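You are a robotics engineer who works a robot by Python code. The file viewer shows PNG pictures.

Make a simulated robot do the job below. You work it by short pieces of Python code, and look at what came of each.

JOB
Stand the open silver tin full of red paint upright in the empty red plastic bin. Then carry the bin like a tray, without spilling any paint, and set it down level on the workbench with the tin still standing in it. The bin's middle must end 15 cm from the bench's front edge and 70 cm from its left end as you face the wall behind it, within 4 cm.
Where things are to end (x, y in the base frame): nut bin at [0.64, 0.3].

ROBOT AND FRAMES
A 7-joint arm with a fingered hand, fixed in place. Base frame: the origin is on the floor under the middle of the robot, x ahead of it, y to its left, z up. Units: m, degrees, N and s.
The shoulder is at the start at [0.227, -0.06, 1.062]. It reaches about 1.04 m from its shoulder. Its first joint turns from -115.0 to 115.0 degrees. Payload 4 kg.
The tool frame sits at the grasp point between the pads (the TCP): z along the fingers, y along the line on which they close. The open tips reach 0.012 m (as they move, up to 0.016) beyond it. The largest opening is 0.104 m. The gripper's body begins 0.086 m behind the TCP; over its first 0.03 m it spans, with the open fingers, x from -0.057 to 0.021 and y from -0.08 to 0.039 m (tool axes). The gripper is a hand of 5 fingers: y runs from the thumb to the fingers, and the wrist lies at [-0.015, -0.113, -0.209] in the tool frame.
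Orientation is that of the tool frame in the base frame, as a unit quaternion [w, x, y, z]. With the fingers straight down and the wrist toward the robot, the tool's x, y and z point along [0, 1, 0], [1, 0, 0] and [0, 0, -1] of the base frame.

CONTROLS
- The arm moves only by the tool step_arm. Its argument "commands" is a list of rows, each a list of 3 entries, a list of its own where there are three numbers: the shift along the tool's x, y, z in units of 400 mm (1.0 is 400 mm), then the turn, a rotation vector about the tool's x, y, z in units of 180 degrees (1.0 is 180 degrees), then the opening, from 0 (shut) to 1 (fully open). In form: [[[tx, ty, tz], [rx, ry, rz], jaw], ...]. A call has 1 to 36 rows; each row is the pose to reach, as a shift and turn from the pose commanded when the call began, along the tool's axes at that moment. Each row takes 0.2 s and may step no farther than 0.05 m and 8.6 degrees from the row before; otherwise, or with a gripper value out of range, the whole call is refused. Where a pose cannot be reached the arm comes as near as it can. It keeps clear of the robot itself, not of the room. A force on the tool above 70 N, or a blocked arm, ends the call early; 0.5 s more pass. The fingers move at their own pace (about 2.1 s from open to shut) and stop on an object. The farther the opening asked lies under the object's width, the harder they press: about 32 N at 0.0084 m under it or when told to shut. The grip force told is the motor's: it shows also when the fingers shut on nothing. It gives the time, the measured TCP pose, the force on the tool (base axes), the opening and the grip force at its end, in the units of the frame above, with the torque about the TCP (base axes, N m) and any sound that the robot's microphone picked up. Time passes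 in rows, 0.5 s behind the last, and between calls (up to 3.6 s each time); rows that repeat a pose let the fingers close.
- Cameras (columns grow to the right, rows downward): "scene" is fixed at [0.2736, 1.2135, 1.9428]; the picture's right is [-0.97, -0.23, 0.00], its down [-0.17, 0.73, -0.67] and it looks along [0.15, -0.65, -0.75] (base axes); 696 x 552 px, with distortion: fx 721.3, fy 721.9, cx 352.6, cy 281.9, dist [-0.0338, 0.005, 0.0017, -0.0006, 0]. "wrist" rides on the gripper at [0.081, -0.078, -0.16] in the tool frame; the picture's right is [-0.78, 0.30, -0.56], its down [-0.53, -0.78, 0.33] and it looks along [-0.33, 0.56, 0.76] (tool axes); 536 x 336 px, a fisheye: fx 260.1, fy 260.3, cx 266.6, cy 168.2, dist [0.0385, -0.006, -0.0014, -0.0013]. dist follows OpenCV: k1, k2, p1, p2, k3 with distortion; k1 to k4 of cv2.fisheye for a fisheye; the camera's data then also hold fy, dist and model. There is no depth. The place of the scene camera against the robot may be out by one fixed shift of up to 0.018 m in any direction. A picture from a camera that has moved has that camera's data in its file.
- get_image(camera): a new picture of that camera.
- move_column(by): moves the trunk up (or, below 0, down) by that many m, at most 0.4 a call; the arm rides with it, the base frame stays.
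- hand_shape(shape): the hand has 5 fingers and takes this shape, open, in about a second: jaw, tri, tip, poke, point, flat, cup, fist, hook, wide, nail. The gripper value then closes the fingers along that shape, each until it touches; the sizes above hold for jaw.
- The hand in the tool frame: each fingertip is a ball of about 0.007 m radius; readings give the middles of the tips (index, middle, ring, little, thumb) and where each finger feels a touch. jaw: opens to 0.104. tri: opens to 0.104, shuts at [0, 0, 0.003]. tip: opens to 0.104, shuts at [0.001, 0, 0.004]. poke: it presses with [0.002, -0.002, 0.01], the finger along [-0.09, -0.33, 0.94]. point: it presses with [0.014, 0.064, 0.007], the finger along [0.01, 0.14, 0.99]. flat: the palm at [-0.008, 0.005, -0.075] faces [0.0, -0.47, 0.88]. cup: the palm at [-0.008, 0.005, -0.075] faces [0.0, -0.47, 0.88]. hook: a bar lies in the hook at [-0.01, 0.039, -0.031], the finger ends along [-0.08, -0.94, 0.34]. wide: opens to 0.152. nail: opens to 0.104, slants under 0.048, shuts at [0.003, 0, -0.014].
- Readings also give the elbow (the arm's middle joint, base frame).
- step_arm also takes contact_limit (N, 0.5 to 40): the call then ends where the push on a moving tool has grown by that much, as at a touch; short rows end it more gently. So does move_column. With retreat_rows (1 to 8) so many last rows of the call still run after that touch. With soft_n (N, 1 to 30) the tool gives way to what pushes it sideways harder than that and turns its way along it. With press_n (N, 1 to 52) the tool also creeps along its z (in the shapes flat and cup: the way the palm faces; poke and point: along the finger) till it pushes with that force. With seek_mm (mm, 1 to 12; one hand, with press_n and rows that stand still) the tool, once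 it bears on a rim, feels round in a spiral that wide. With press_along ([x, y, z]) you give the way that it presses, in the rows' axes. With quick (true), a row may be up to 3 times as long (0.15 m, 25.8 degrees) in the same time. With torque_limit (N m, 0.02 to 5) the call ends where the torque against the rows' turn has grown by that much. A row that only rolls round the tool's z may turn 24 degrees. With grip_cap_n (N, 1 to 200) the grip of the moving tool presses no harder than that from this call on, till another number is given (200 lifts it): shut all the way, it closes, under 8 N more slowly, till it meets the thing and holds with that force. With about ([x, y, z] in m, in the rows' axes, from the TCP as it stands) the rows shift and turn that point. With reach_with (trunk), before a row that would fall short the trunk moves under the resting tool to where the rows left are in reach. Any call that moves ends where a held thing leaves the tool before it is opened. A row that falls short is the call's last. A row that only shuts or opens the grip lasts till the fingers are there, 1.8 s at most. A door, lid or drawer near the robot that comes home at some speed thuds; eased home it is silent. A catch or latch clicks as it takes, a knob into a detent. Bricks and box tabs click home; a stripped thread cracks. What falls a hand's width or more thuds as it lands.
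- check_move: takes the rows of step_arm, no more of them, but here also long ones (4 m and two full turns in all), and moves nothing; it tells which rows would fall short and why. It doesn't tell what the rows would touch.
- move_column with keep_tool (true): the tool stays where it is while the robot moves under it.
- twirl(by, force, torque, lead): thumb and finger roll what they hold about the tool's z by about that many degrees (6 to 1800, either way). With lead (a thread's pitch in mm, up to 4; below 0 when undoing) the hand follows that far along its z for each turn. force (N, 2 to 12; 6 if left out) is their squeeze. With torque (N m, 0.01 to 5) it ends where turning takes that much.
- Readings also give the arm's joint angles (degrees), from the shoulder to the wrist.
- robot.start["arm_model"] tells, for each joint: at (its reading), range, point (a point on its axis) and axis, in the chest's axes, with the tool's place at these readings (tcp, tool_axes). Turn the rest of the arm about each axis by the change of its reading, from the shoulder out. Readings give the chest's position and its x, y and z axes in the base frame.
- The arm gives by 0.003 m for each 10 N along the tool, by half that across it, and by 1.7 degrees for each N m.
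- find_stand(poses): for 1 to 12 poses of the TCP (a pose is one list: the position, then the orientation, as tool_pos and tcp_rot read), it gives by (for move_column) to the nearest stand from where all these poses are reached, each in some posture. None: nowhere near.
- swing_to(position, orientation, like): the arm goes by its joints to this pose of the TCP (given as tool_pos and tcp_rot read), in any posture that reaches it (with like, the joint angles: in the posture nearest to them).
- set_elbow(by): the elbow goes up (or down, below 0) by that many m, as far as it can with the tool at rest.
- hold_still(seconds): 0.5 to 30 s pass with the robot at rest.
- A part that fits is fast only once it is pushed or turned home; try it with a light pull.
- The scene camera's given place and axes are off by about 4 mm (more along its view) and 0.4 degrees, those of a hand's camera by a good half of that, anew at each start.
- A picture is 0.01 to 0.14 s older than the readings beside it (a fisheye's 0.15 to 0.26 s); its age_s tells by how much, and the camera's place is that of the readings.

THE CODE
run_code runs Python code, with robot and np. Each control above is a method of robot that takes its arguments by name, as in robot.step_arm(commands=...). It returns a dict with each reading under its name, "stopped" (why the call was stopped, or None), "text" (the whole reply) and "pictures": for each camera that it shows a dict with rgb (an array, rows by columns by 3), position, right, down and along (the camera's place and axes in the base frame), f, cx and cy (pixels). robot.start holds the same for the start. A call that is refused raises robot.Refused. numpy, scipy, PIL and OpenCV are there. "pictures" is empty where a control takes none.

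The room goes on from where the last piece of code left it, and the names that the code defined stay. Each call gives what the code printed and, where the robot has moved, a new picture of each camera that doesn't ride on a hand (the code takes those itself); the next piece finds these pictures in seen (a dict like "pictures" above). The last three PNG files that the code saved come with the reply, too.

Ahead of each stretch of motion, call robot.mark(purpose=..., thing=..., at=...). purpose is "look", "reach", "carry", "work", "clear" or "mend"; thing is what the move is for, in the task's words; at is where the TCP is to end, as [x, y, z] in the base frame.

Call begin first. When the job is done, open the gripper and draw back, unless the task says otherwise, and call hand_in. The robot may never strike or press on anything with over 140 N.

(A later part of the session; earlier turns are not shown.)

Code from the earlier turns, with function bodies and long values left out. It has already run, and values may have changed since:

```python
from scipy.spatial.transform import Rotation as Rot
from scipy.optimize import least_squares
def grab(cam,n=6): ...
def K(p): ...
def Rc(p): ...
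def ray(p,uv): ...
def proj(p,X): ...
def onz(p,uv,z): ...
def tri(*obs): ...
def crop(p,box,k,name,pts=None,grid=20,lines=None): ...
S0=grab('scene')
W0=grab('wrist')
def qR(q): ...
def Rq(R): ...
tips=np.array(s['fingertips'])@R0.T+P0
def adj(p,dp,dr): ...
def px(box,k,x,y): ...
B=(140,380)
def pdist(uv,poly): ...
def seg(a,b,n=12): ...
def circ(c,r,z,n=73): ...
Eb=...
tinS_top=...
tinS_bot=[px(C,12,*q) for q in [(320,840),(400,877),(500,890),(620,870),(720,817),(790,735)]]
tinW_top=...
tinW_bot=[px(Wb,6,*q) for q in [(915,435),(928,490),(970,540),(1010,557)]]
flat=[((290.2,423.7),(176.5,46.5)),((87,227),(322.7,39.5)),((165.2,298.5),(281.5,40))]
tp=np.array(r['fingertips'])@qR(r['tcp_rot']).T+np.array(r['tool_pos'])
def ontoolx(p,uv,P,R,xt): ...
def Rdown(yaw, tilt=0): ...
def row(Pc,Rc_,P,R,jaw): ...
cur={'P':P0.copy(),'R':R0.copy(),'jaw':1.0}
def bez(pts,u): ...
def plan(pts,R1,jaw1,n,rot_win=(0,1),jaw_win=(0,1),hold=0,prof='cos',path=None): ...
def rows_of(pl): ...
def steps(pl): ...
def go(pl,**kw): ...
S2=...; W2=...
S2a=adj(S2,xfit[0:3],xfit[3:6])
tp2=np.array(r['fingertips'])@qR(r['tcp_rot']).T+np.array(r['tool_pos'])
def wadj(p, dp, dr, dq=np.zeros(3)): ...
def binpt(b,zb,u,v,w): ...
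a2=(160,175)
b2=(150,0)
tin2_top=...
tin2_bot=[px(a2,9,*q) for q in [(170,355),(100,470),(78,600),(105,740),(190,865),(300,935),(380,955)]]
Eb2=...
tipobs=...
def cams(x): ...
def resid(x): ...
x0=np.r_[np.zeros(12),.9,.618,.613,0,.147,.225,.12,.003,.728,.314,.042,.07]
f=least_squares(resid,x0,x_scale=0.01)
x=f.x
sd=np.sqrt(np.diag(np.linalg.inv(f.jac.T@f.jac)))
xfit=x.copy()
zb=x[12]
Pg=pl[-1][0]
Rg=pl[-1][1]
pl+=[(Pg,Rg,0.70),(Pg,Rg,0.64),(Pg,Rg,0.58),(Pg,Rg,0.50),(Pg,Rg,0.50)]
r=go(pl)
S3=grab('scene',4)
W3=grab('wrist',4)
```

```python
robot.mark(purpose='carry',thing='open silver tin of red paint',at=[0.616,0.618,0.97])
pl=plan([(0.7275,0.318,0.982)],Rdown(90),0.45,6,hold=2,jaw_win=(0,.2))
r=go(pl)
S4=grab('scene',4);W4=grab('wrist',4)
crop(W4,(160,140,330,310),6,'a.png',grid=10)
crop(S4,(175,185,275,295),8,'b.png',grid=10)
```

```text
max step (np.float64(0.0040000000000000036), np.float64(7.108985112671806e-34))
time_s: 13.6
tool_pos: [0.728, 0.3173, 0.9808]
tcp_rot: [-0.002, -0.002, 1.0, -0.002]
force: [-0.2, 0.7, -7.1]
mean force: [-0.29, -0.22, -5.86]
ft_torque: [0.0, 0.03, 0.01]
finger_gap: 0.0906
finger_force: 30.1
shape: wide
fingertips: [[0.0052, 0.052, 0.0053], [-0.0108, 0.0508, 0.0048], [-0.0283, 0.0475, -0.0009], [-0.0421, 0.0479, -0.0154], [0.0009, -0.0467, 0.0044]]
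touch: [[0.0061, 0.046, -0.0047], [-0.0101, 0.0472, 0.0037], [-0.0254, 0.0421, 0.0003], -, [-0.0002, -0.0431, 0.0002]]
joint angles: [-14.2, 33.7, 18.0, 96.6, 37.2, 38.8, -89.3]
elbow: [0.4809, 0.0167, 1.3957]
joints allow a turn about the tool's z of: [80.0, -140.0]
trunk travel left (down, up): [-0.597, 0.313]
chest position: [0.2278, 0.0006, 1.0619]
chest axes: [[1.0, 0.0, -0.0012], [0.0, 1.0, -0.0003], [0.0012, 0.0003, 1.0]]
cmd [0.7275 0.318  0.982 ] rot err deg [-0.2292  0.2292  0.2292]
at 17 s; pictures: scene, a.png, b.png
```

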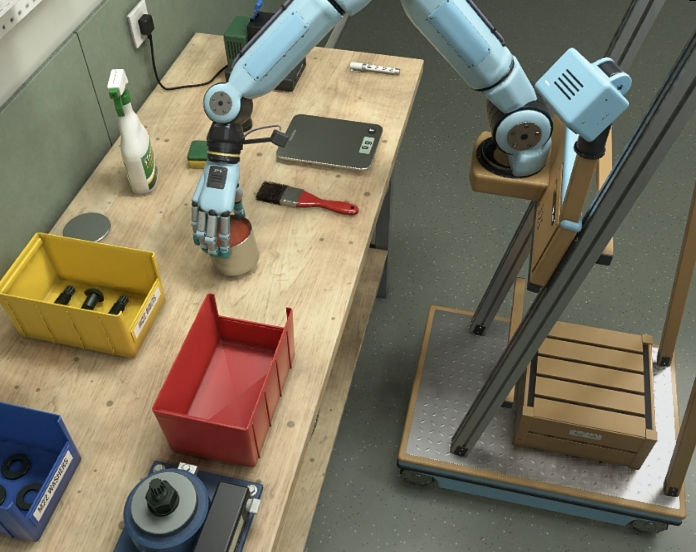

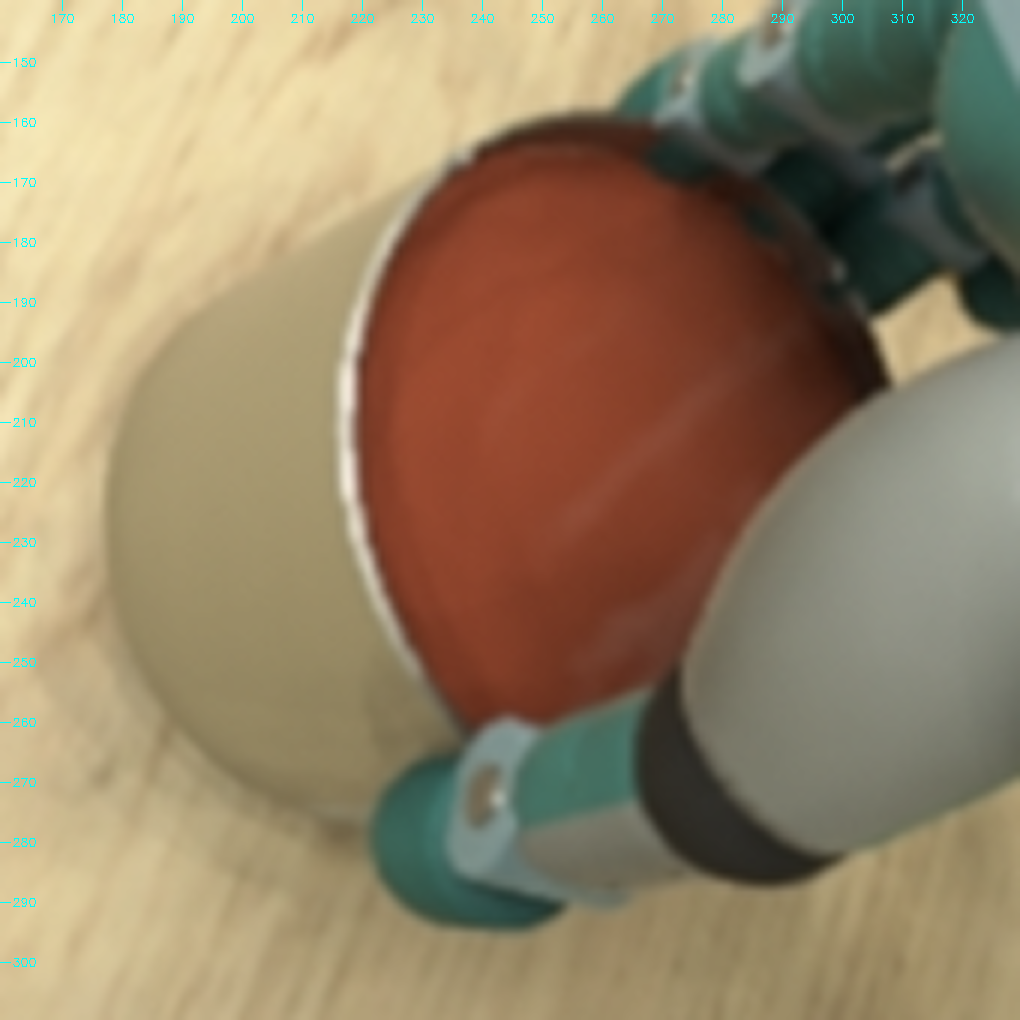

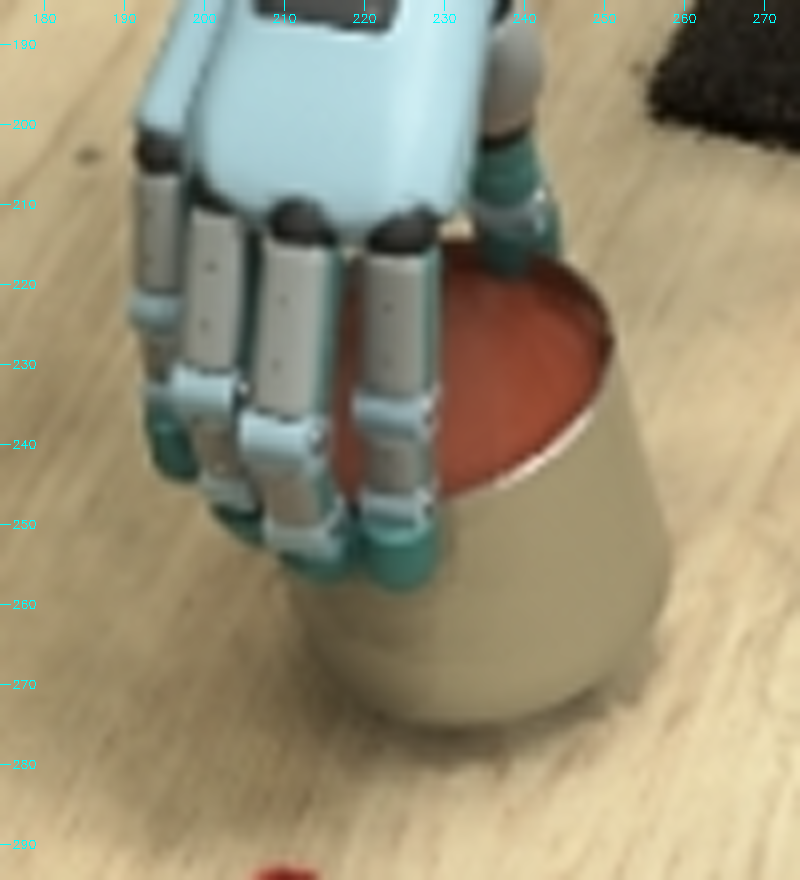

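```python
TR,TH=xfit[22],xfit[23]
def tin_circ(q,h,n=73):
    Rt=Rot.from_rotvec([q[3],q[4],0]).as_matrix()
    return circ((0,0),TR,-h,n)@Rt.T+q[:3]   # q[:3] = centre of the rim
def Wc(p): return wadj(p,xfit[6:9],xfit[9:12])
def Sc(p): return adj(p,xfit[0:3],xfit[3:6])
def fit_tin(obs,q0):
    def rs(q):
        o=[]
        for c,h,ps in obs:
            poly=proj(c,tin_circ(q,h)); o+=[pdist(np.array(p),poly)/.6 for p in ps]
        return np.array(o)
    f=least_squares(rs,q0,x_scale=.01);sd=np.sqrt(np.diag(np.linalg.inv(f.jac.T@f.jac)))
    print('rim centre',f.x[:3],'tilt deg about x,y',np.degrees(f.x[3:]),'sd',sd[:3],np.degrees(sd[3:]),'rms',np.sqrt(np.mean(f.fun**2)))
    return f.x
a4=(160,140);b4=(175,185)
obs=[(Wc(W4),0,[px(a4,6,*q) for q in [(337,410),(352,310),(398,215),(480,140),(580,110),(640,118),(845,275),(885,360),(350,530),(405,660),(450,720)]]),
(Wc(W4),TH,[px(a4,6,*q) for q in [(175,335),(125,415),(106,510),(122,620),(180,725),(260,795),(335,828)]]),
(Sc(S4),0,[px(b4,8,*q) for q in [(455,238),(570,262),(603,300),(615,345),(592,415),(535,472),(450,500)]]),
(Sc(S4),TH,[px(b4,8,*q) for q in [(330,675),(400,718),(470,728),(560,705),(630,655),(668,590)]])]
q4=fit_tin(obs,np.array([.731,.32,.985,0,0]))
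print('lowest',tin_circ(q4,TH)[:,2].min())
crop(W4,(160,140,330,310),6,'a.png',grid=10,lines=[proj(Wc(W4),tin_circ(q4,h)) for h in (0,TH)])
crop(S4,(175,185,275,295),8,'b.png',grid=10,lines=[proj(Sc(S4),tin_circ(q4,h)) for h in (0,TH)])
```

```text
rim centre [0.7324 0.3192 0.9832] tilt deg about x,y [-1.9362  4.4745] sd [0.0002 0.0002 0.0004] [0.282  0.2638] rms 0.54837419679568
lowest 0.9061224320349153
at 17 s; pictures: a.png, b.png
```

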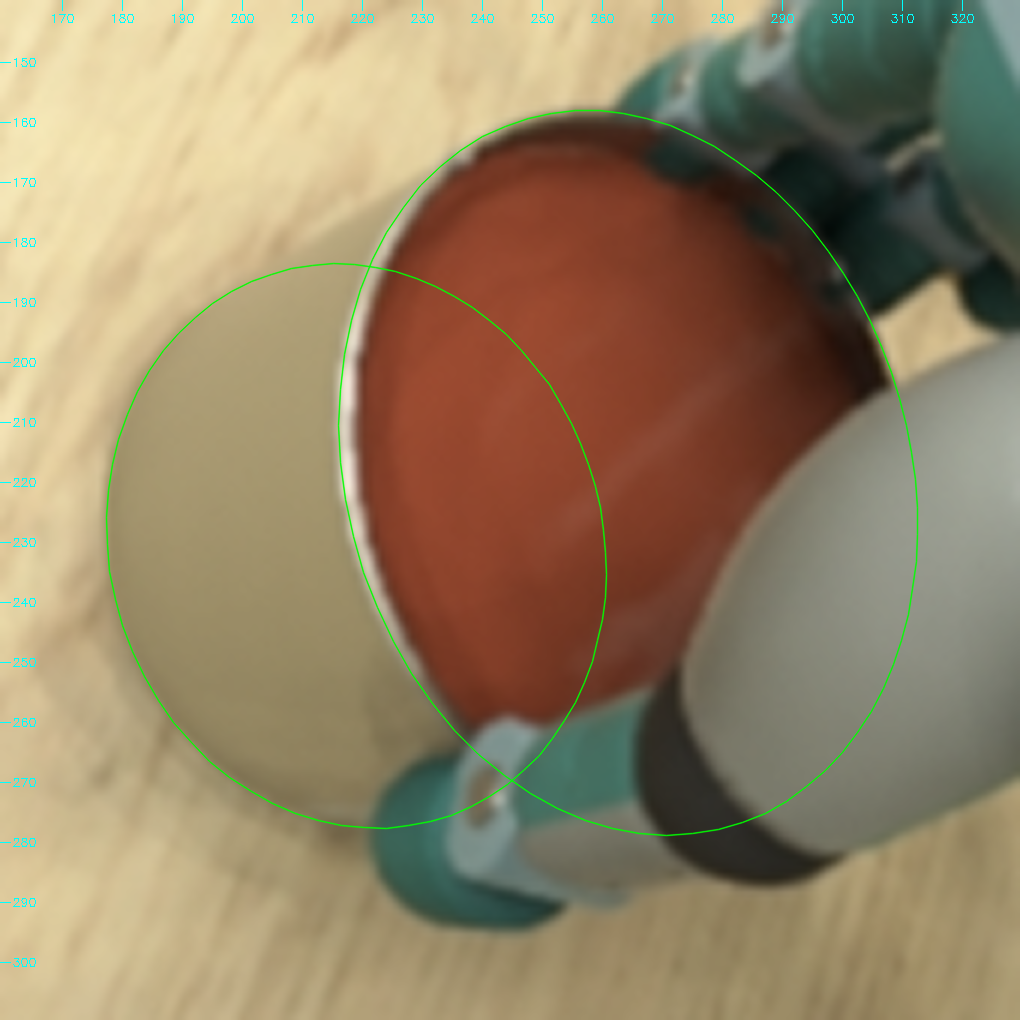

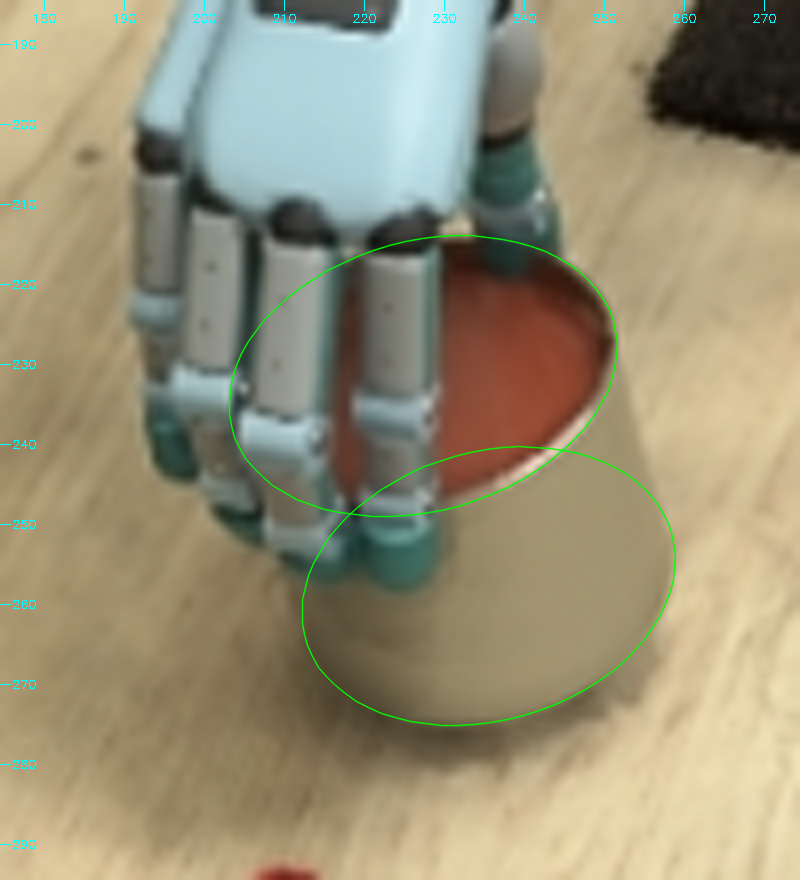

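```python
rr=robot.get_image(camera='wrist');print(rr['text'],rr['taken'])
W4b=grab('wrist',4)
crop(W4b,(160,140,330,310),6,'a.png',grid=10,lines=[proj(Wc(W4),tin_circ(q4,h)) for h in (0,TH)])
d=np.abs(W4b['rgb'].astype(float)-W4['rgb']).mean(2)
print(d[140:310,160:330].max(),d[140:310,160:330].mean())
```

```text
taken 
54.666666666666664 1.5606113033448674
at 18 s; pictures: a.png
```

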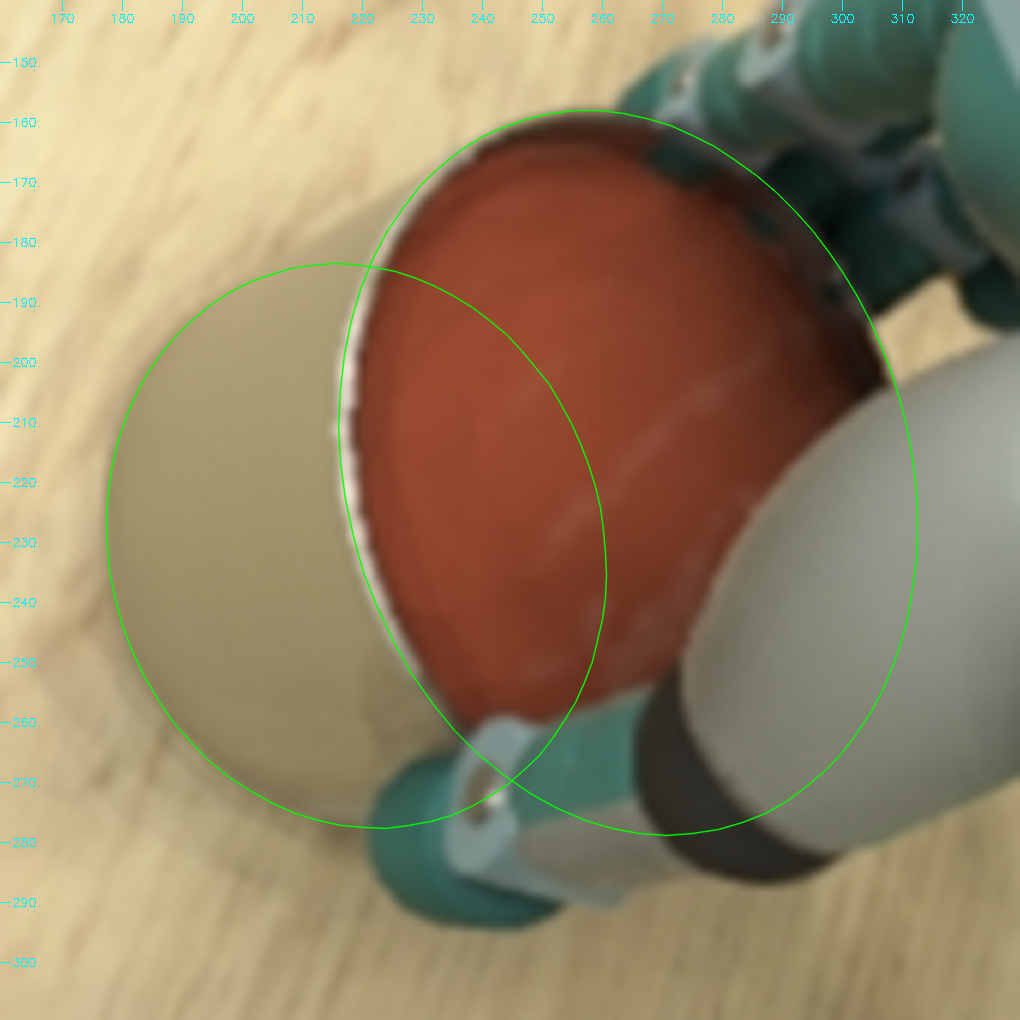

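```python
off=cur['R'].T@(q4[:3]-cur['P'])
Rl=Rot.from_rotvec([-q4[3],-q4[4],0]).as_matrix()@cur['R']
tin_goal=np.array([0.611,0.6186,0.9764])
Pgoal=tin_goal-Rl@off;print(Pgoal)
Pab=Pgoal+[0,0,0.125]
robot.mark(purpose='carry',thing='open silver tin of red paint',at=list(map(float,Pgoal)))
pl=plan([(0.7275,0.318,1.14),(0.68,0.42,1.15),Pab+[0,0,0.06],Pab],Rl,0.45,30,rot_win=(0.05,.4))
for P,R,j in pl[::2]: print(P,'tin bottom',(P+R@off)[2]-TH)
ck=robot.check_move(commands=rows_of(pl));print(ck['text'])
if ck['text'].startswith('every row'):
    r=go(pl)
    S5=grab('scene',4);W5=grab('wrist',4)
    q5=np.r_[cur['P']+cur['R']@off,0,0]
    b=xfit[13:20]
    edges=[((1,1,0),(1,1,1)),((-1,1,0),(-1,1,1)),((-1,-1,0),(-1,-1,1)),((1,-1,0),(1,-1,1)),((1,1,1),(-1,1,1)),((1,1,0),(-1,1,0)),((-1,-1,0),(-1,1,0)),((-1,-1,1),(-1,1,1)),((1,-1,1),(1,1,1))]
    BL=lambda c:[proj(c,seg(binpt(b,zb,*a),binpt(b,zb,*e))) for a,e in edges]
    crop(W5,(100,40,360,336),4,'a.png',grid=20,lines=[proj(Wc(W5),tin_circ(q5,h)) for h in (0,TH)]+BL(Wc(W5)))
    crop(S5,(150,270,300,430),7,'b.png',grid=10,lines=[proj(Sc(S5),tin_circ(q5,h)) for h in (0,TH)])
```

```text
[0.6062 0.6175 0.9748]
[0.7275 0.318  0.9832] tin bottom 0.9109664980042801
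[0.7274 0.3182 0.9926] tin bottom 0.9203593321436618
[0.7268 0.3195 1.0108] tin bottom 0.9387235962270263
[0.7247 0.324  1.0368] tin bottom 0.964835367116695
[0.7195 0.3359 1.0676] tin bottom 0.9957329099048465
[0.7094 0.3591 1.0971] tin bottom 1.0252913575884377
[0.6952 0.3929 1.1191] tin bottom 1.047321650131595
[0.6789 0.4323 1.1327] tin bottom 1.0608729006331696
[0.6623 0.4734 1.1395] tin bottom 1.067722193885982
[0.6465 0.5132 1.1413] tin bottom 1.0694591885264273
[0.6323 0.5495 1.1388] tin bottom 1.0670137338095245
[0.6204 0.5801 1.1326] tin bottom 1.0607795409436225
[0.6117 0.603  1.1226] tin bottom 1.0507973654001368
[0.6071 0.6151 1.1099] tin bottom 1.0381191229859092
[0.6062 0.6174 1.101 ] tin bottom 1.029163735590974
every row is in reach
fingertips at the last pose, as now bent (base frame): [[0.6, 0.669, 1.096], [0.618, 0.669, 1.098], [0.634, 0.664, 1.103], [0.648, 0.665, 1.119], [0.605, 0.571, 1.094]]
max step (np.float64(0.02254002228269441), np.float64(0.7246249248840296))
time_s: 25.3
tool_pos: [0.6055, 0.6174, 1.0994]
tcp_rot: [0.037, -0.001, 0.999, 0.019]
force: [0.1, -0.8, -6.7]
ft_torque: [0.0, 0.0, -0.02]
finger_gap: 0.0899
finger_force: 31.7
shape: wide
fingertips: [[0.0064, 0.0505, 0.005], [-0.0108, 0.0508, 0.0048], [-0.0283, 0.0471, -0.0001], [-0.0421, 0.0479, -0.0154], [0.0009, -0.0467, 0.0044]]
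touch: [[0.0065, 0.046, -0.0058], [-0.0099, 0.0471, 0.0041], [-0.0249, 0.0431, 0.0006], -, [-0.0006, -0.0423, 0.0018]]
joint angles: [-51.0, 39.2, 8.7, 66.4, 18.8, 41.0, -46.1]
elbow: [0.4106, 0.1726, 1.3656]
joints allow a turn about the tool's z of: [50.0, -50.0]
trunk travel left (down, up): [-0.597, 0.313]
chest position: [0.228, 0.0008, 1.0599]
chest axes: [[1.0, 0.0, -0.001], [0.0, 1.0, -0.0009], [0.001, 0.0009, 1.0]]
cmd [0.6062 0.6175 1.0998] rot err deg [0.2371 0.2308 0.1279]
at 25 s; pictures: scene, a.png, b.png
```

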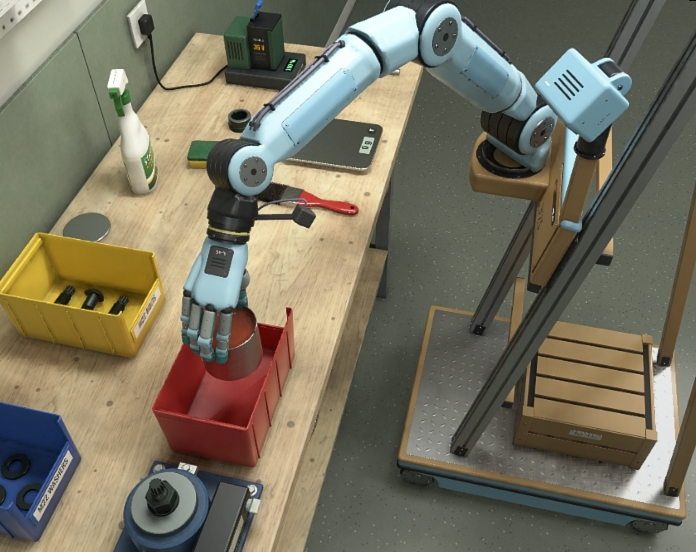

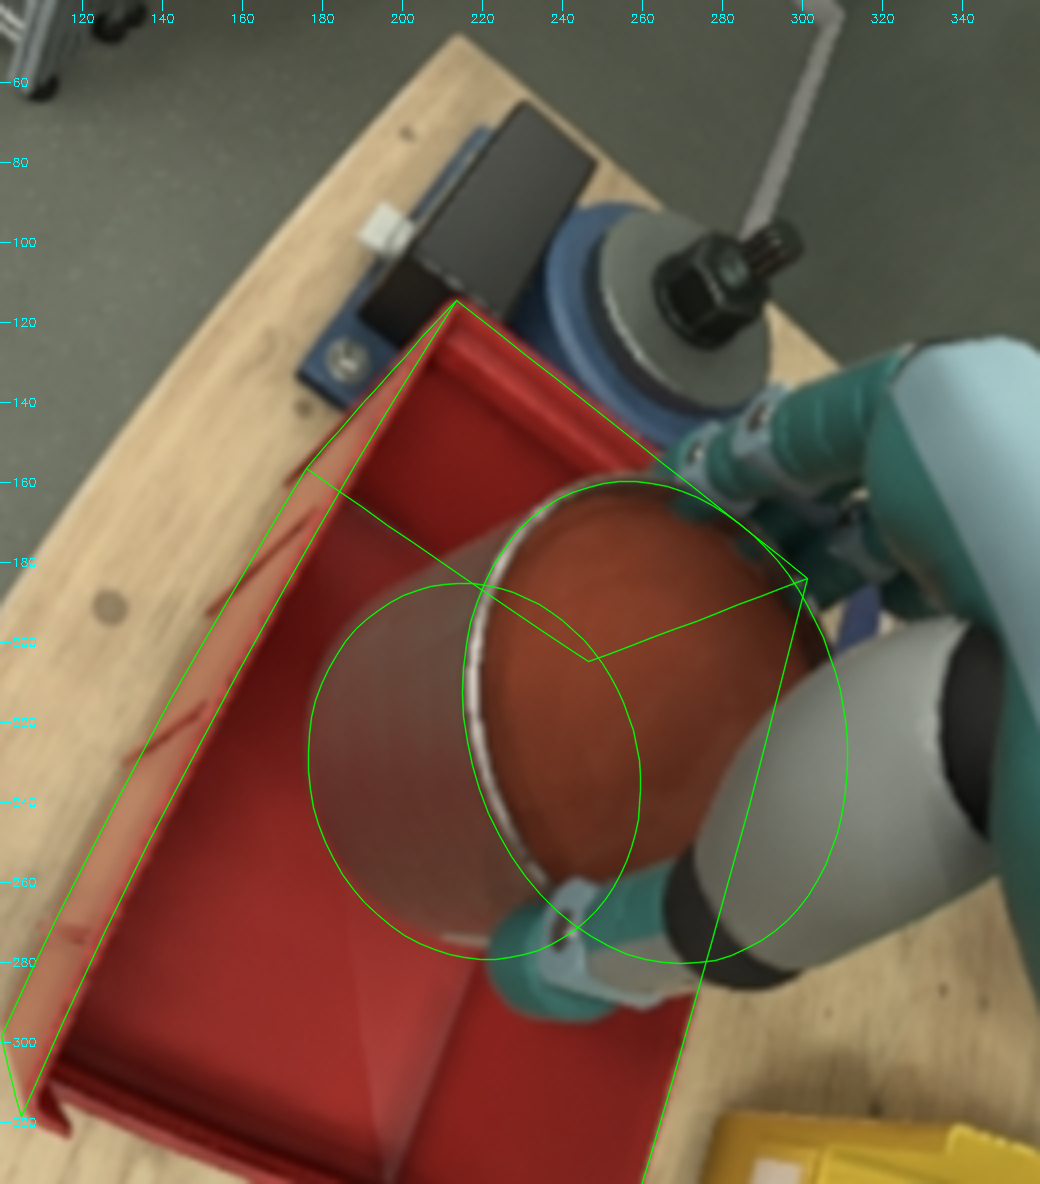

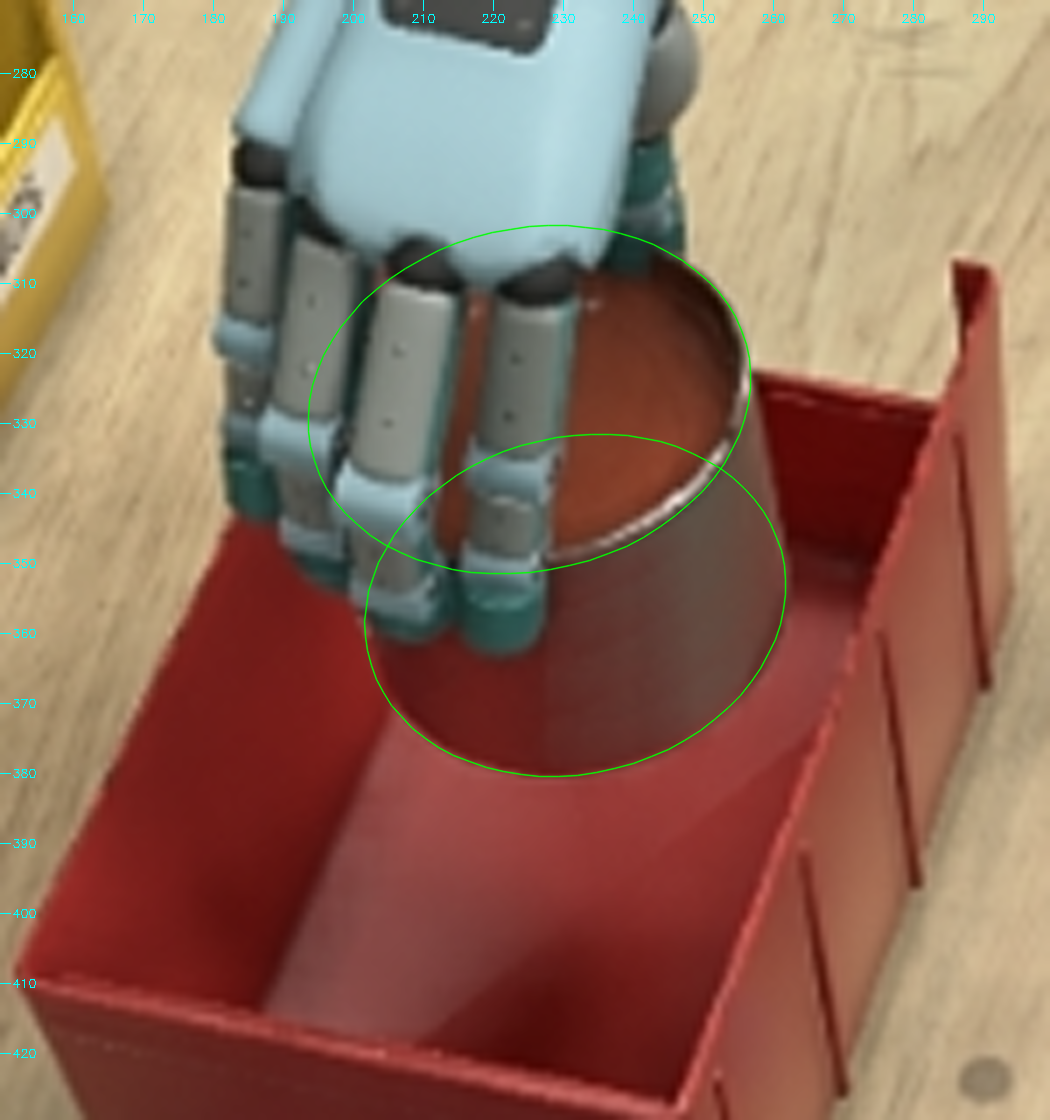

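```python
print('bench corner',onz(Wc(W5),px((100,40),4,458,32),zb))
pl=plan([Pgoal+[0,0,0.04],Pgoal+[0,0,-0.005]],Rl,0.45,24)
r=go(pl,contact_limit=4)
S6=grab('scene',4);W6=grab('wrist',4)
q6=np.r_[tin_goal,0,0]
crop(W6,(100,40,360,336),4,'a.png',grid=20,lines=[proj(Wc(W6),tin_circ(q6,h)) for h in (0,TH)]+BL(Wc(W6)))
crop(S6,(150,290,300,450),7,'b.png',grid=10,lines=[proj(Sc(S6),tin_circ(q6,h)) for h in (0,TH)])
```

```text
bench corner [0.4871 0.9968 0.8997]
max step (np.float64(0.008484202494303483), np.float64(7.941207751286573e-16))
time_s: 32.0
tool_pos: [0.6077, 0.6184, 0.9747]
tcp_rot: [0.037, -0.001, 0.999, 0.018]
force: [0.0, 1.7, -3.5]
ft_torque: [-0.06, -0.02, -0.02]
finger_gap: 0.0899
finger_force: 32.2
shape: wide
fingertips: [[0.0065, 0.0508, 0.0052], [-0.0114, 0.0501, 0.0034], [-0.027, 0.0464, 0.0001], [-0.0421, 0.0479, -0.0154], [0.0009, -0.0467, 0.0044]]
touch: [[0.0054, 0.0455, -0.0049], [-0.0109, 0.0472, 0.0033], [-0.0257, 0.0434, -0.0009], -, [0.0004, -0.0423, 0.0008]]
joint angles: [-47.7, 45.3, 13.7, 75.6, 20.1, 26.6, -52.5]
elbow: [0.4404, 0.1887, 1.3302]
joints allow a turn about the tool's z of: [40.0, -60.0]
trunk travel left (down, up): [-0.597, 0.313]
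chest position: [0.2279, 0.0008, 1.0599]
chest axes: [[1.0, 0.0, -0.001], [0.0, 1.0, -0.0009], [0.001, 0.0009, 1.0]]
stopped in row 24: the force on the tool changed by as much as was asked; the commanded pose now lies on the row's line, as far along as the tool got
cmd [0.6077 0.6184 0.9747] rot err deg [0. 0. 0.]
at 32 s; pictures: scene, a.png, b.png
```

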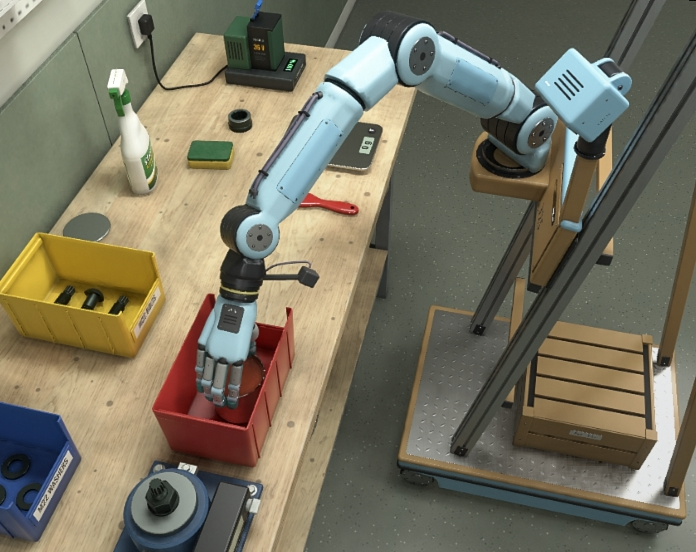

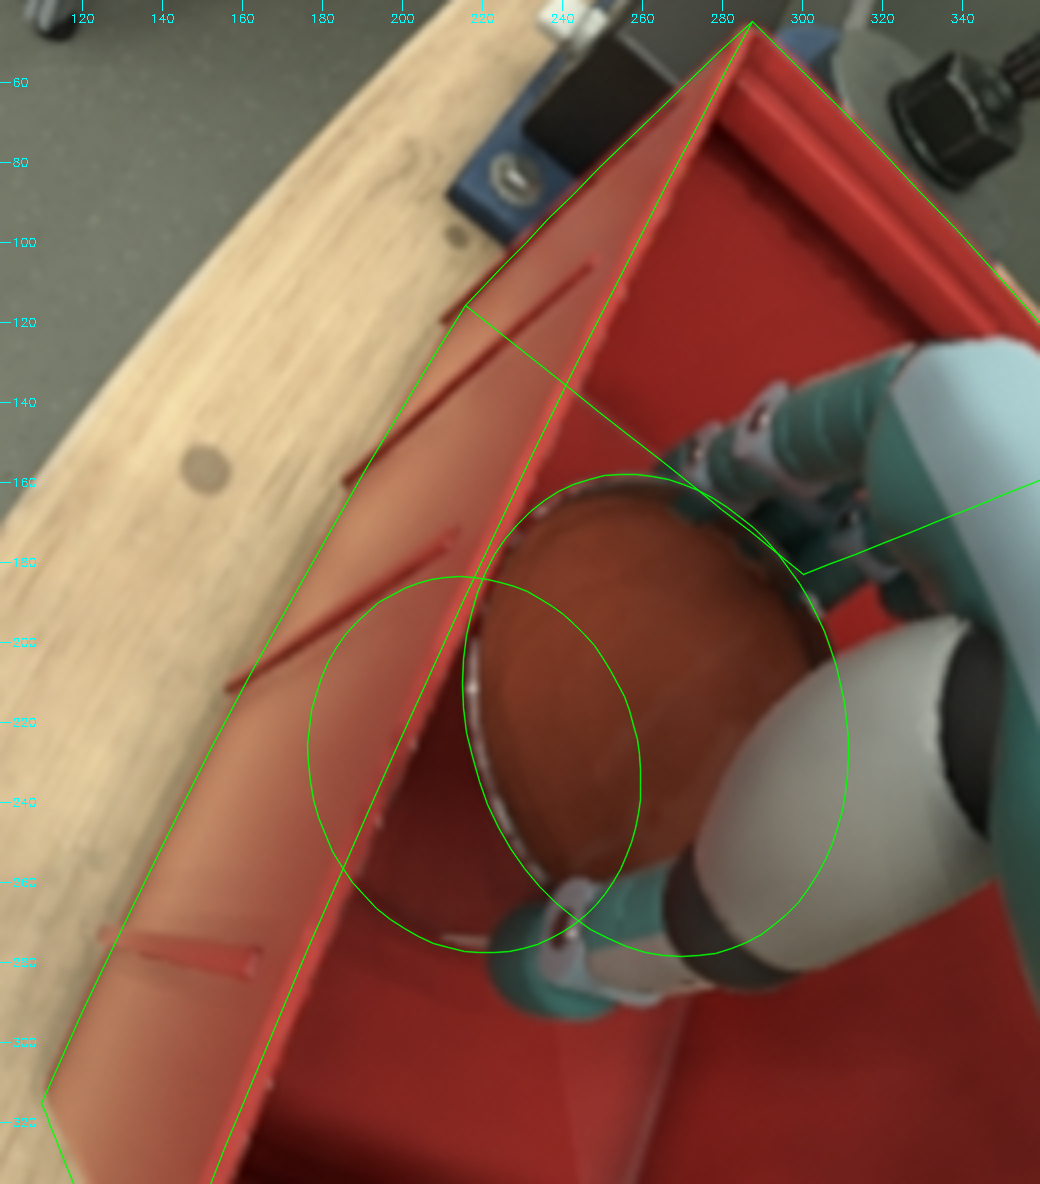

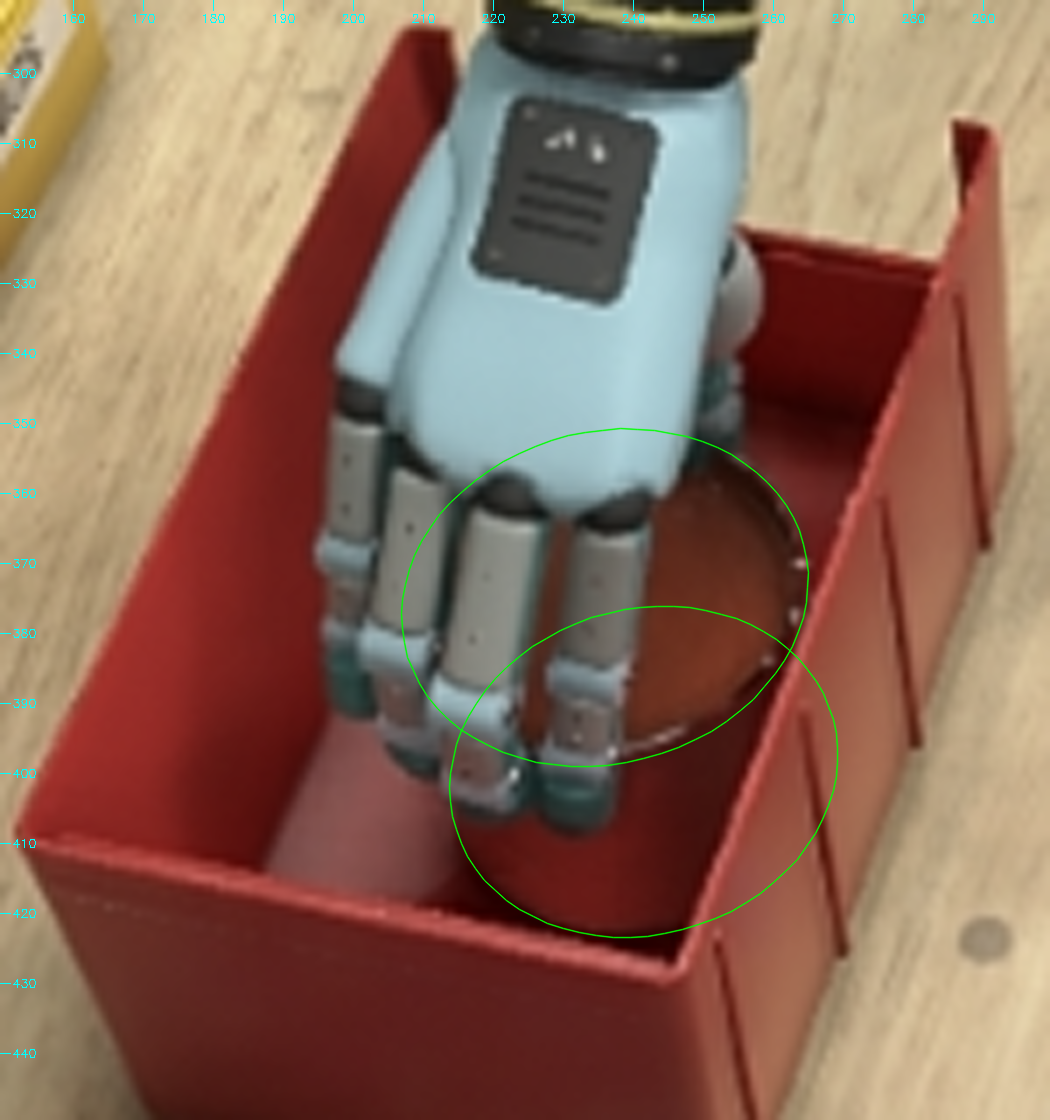

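```python
cur.update(P=np.array([0.6068,0.618,0.9747]),R=Rl.copy())
Rw=Rdown(0,9)
Ppre=np.array([0.694,0.620,1.045])
pl=plan([cur['P']+[0,0,0.13],Ppre+[-0.03,0,0.05],Ppre],Rw,0.13,26,rot_win=(0.36,1),jaw_win=(0.36,0.8))
print(steps(pl))
for P,R,j in pl: print(P,round(j,2),np.round(np.degrees(Rot.from_matrix(Rl.T@R).magnitude()),1))
rows=rows_of(pl)+[row(cur['P'],cur['R'],p,R_,0) for p,R_ in [((.6925,.62,.963),Rw),((.6925,.62,.99),Rdown(0,14)),((.6925,.62,1.01),Rdown(0,18)),((.711,.30,1.0),Rdown(0,14)),((.711,.30,.963),Rw)]]
print(robot.check_move(commands=rows)['text'])
```

```text
(np.float64(0.010929405029402763), np.float64(8.56839444339797))
[0.6068 0.618  0.9754] 0.45 0.0
[0.6068 0.618  0.9773] 0.45 0.0
[0.6068 0.618  0.9806] 0.45 0.0
[0.6069 0.618  0.9851] 0.45 0.0
[0.6071 0.618  0.9908] 0.45 0.0
[0.6075 0.618  0.9975] 0.45 0.0
[0.608  0.618  1.0052] 0.45 0.0
[0.6089 0.6181 1.0138] 0.45 0.0
[0.6102 0.6181 1.0231] 0.45 0.0
[0.6121 0.6182 1.0329] 0.43 0.3
[0.6147 0.6183 1.0431] 0.4 2.2
[0.6184 0.6184 1.0532] 0.38 5.5
[0.6234 0.6185 1.0629] 0.35 10.3
[0.6302 0.6187 1.0714] 0.32 16.4
[0.6392 0.619  1.0774] 0.29 23.4
[0.6494 0.6193 1.0793] 0.26 31.3
[0.6591 0.6195 1.0775] 0.24 39.7
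[0.6676 0.6197 1.0735] 0.21 48.2
[0.6746 0.6198 1.0684] 0.18 56.7
[0.6802 0.6199 1.0631] 0.15 64.8
[0.6847 0.6199 1.0581] 0.13 72.2
[0.6882 0.62   1.0537] 0.13 78.6
[0.6908 0.62   1.05  ] 0.13 83.9
[0.6926 0.62   1.0472] 0.13 87.8
[0.6937 0.62   1.0456] 0.13 90.1
[0.694 0.62  1.045] 0.13 91.0
every row is in reach
fingertips at the last pose, as now bent (base frame): [[0.76, 0.305, 0.948], [0.76, 0.287, 0.949], [0.756, 0.271, 0.954], [0.76, 0.256, 0.969], [0.663, 0.3, 0.965]]
at 32 s; pictures: scene
```

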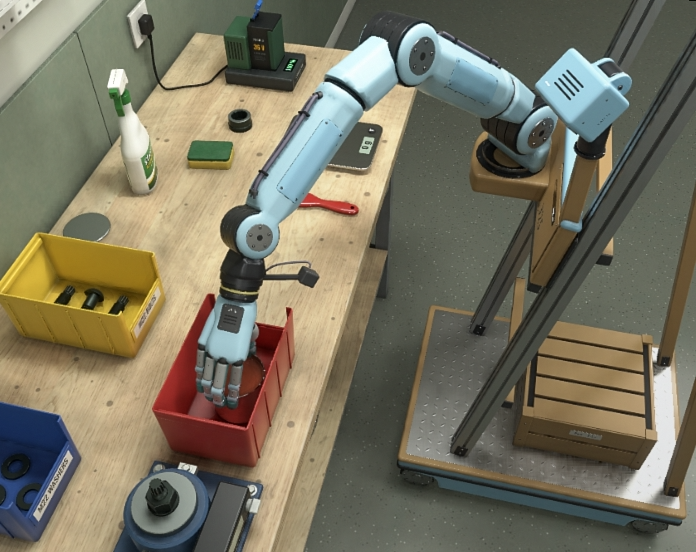

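```python
robot.mark(purpose='clear',thing='open silver tin of red paint',at=[0.607,0.618,1.0])
Pr=cur['P']+[0,0,-0.001]
pl=[(Pr,Rl,j) for j in (0.55,0.59,0.63,0.69,0.76)]
r=go(pl)
if r['stopped'] is None and r['finger_gap']>0.105:
    robot.mark(purpose='reach',thing='red plastic bin',at=list(map(float,Ppre)))
    pl=plan([cur['P']+[0,0,0.14],Ppre+[-0.03,0,0.05],Ppre],Rw,0.13,27,rot_win=(0.35,1),jaw_win=(0.35,0.8))
    r=go(pl)
    S7=grab('scene');W7=grab('wrist')
    tp7=np.array(r['fingertips'])@qR(r['tcp_rot']).T+np.array(r['tool_pos'])
    crop(W7,(60,40,400,336),3,'a.png',grid=20,lines=[proj(Wc(W7),tin_circ(q6,h)) for h in (0,)]+BL(Wc(W7)))
    crop(S7,(130,260,290,420),7,'b.png',grid=10,lines=[proj(Sc(S7),tin_circ(q6,h)) for h in (0,)],pts=proj(Sc(S7),tp7))
```

```text
max step (np.float64(0.0010000000000000009), np.float64(0.0))
time_s: 35.4
tool_pos: [0.6053, 0.6165, 0.9717]
tcp_rot: [0.038, -0.001, 0.999, 0.016]
force: [0.5, 0.7, -0.3]
mean force: [-0.11, 0.36, -0.06]
ft_torque: [0.01, 0.0, 0.04]
finger_gap: 0.1117
finger_force: 0.1
shape: wide
fingertips: [[0.0053, 0.0598, 0.0022], [-0.0107, 0.0646, 0.0007], [-0.0272, 0.0653, -0.0025], [-0.0425, 0.0602, -0.0209], [0.0002, -0.0659, -0.0008]]
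joint angles: [-47.8, 45.4, 13.8, 75.6, 20.1, 26.5, -52.5]
elbow: [0.4404, 0.1887, 1.3302]
joints allow a turn about the tool's z of: [40.0, -60.0]
trunk travel left (down, up): [-0.597, 0.313]
chest position: [0.2279, 0.0006, 1.0599]
chest axes: [[1.0, 0.0, -0.0009], [0.0, 1.0, -0.0008], [0.0009, 0.0008, 1.0]]
cmd [0.6068 0.618  0.9737] rot err deg [-0.1064  0.1163  0.1125]
max step (np.float64(0.01086440465384003), np.float64(8.12017226154134))
time_s: 41.5
tool_pos: [0.6927, 0.6188, 1.0422]
tcp_rot: [-0.056, 0.706, 0.704, -0.055]
force: [0.1, -0.3, -0.6]
ft_torque: [-0.02, 0.01, 0.0]
finger_gap: 0.0203
finger_force: 0.1
shape: wide
fingertips: [[0.006, 0.0167, 0.0041], [-0.0107, 0.017, 0.0041], [-0.0266, 0.0188, 0.0002], [-0.0426, 0.0186, -0.0126], [0.0003, -0.0185, 0.003]]
joint angles: [-68.0, 63.2, -35.1, 29.8, 8.5, 74.6, 54.5]
elbow: [0.3955, 0.2959, 1.2243]
joints allow a turn about the tool's z of: [0.0, -100.0]
trunk travel left (down, up): [-0.597, 0.313]
chest position: [0.2278, 0.0009, 1.0599]
chest axes: [[1.0, 0.0, -0.0009], [0.0, 1.0, -0.001], [0.0009, 0.001, 1.0]]
cmd [0.694 0.62  1.045] rot err deg [ 0.0681  0.0025 -0.1679]
at 46 s; pictures: scene, a.png, b.png
```

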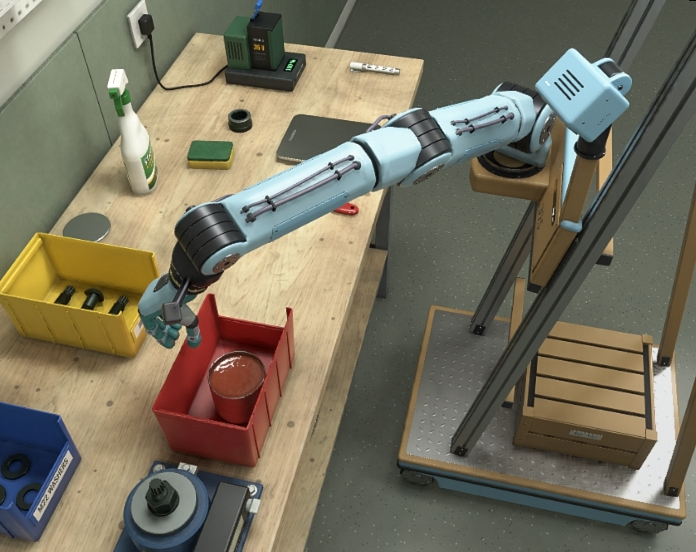

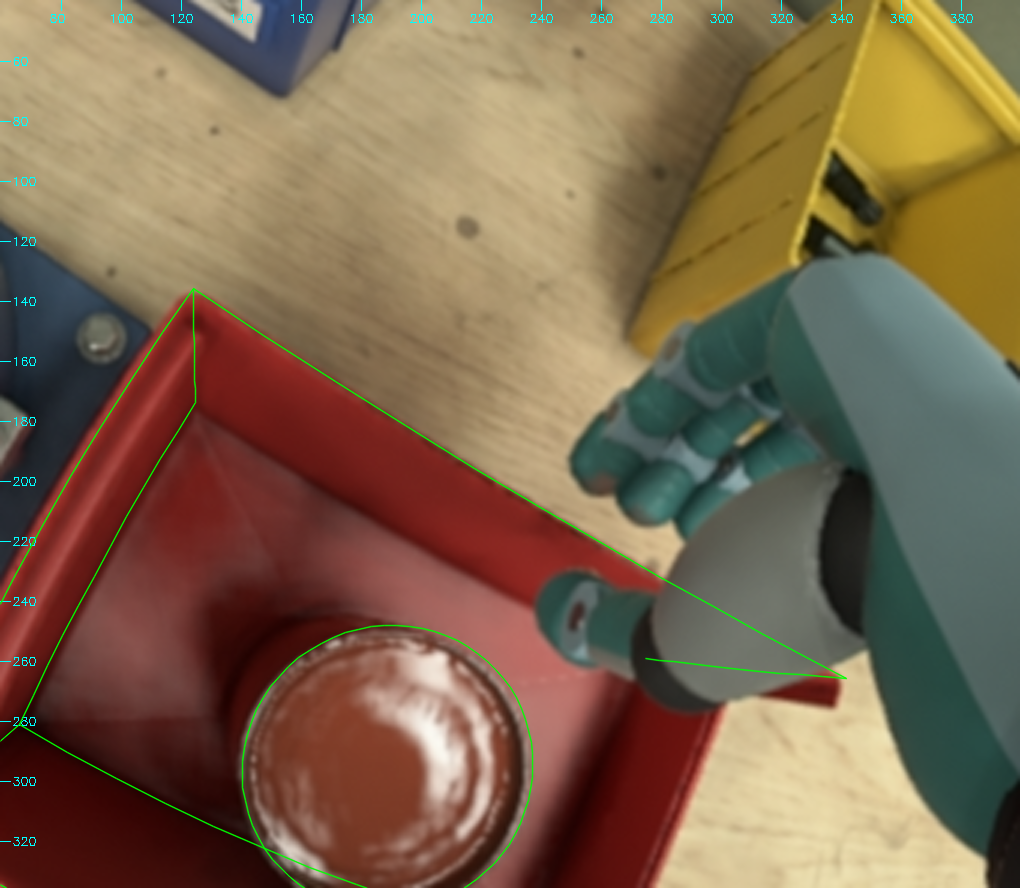

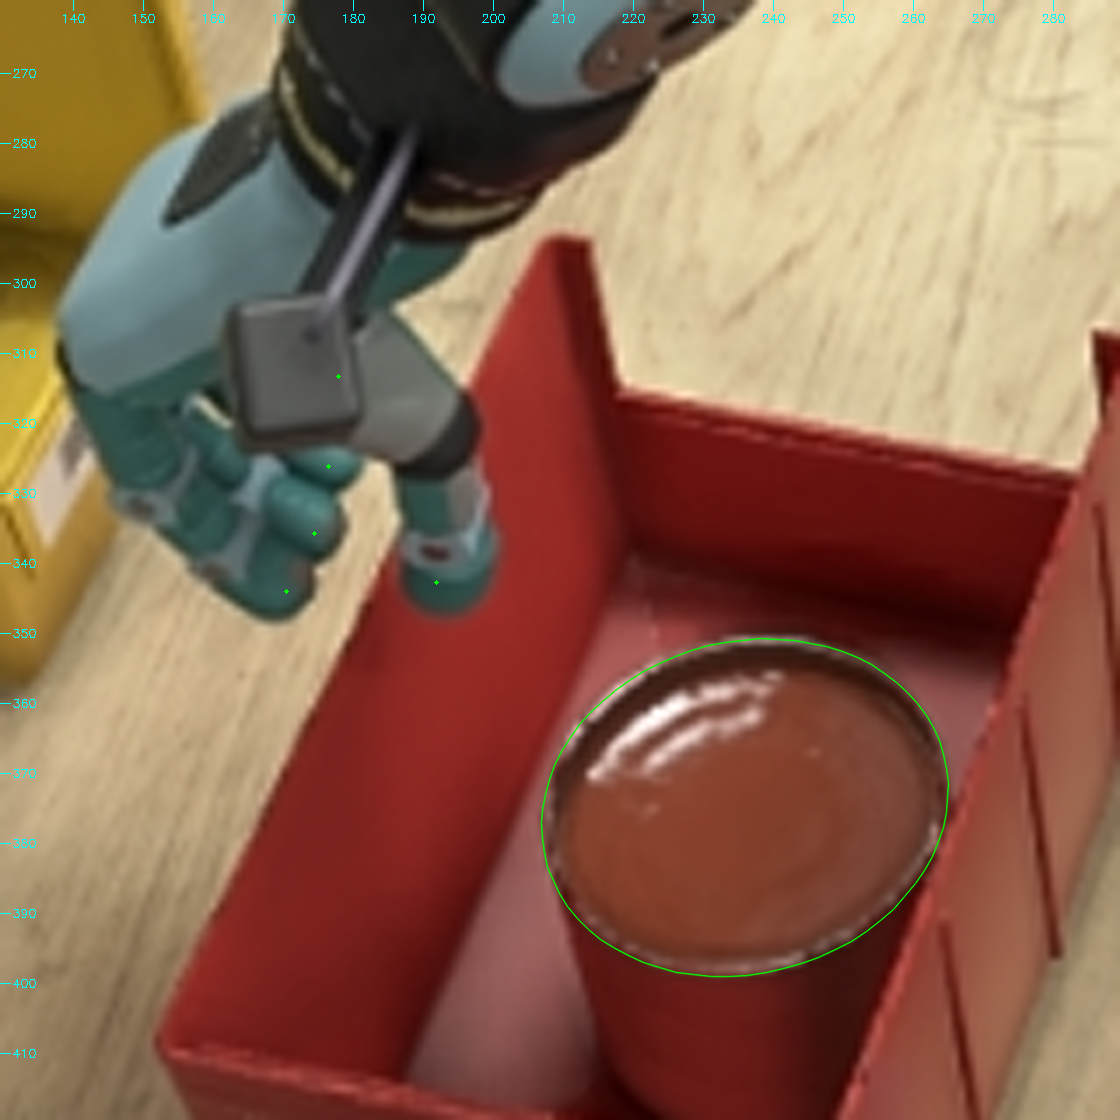

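```python
P7=np.array(r['tool_pos']);R7=qR(r['tcp_rot'])
crop(S7,(130,280,210,360),14,'a.png',grid=10)
crop(W7,(225,130,370,300),7,'b.png',grid=10)
bb=(130,260)
for n,q,xt in [('I pip',(138,505),.014),('I dip',(212,573),.014),('I tip',(275,583),.006),('T mcp',(445,440),0.002),('T ip',(434,552),.010),('T tip',(446,578),0),('T then in',(350,440),0),('T then in2',(395,465),0),('T then out',(430,345),0),('T mcp out',(480,425),0),('T prox in',(398,500),0),('T prox out',(488,490),0),('T base',(340,335),0.003)]:
    print(n,ontoolx(Sc(S7),px(bb,7,*q),P7,R7,xt))
```

```text
I pip [ 0.014   0.035  -0.0334]
I dip [ 0.014   0.0256 -0.0111]
I tip [0.006  0.0184 0.0014]
T mcp [ 0.002  -0.0401 -0.0503]
T ip [ 0.01   -0.0306 -0.0212]
T tip [ 0.     -0.0213  0.0016]
T then in [ 0.     -0.0147 -0.0448]
T then in2 [ 0.     -0.0228 -0.0374]
T then out [ 0.     -0.0459 -0.0793]
T mcp out [ 0.     -0.0487 -0.0539]
T prox in [ 0.     -0.0191 -0.0251]
T prox out [ 0.     -0.043  -0.0316]
T base [ 0.003  -0.028  -0.0839]
at 46 s; pictures: a.png, b.png
```

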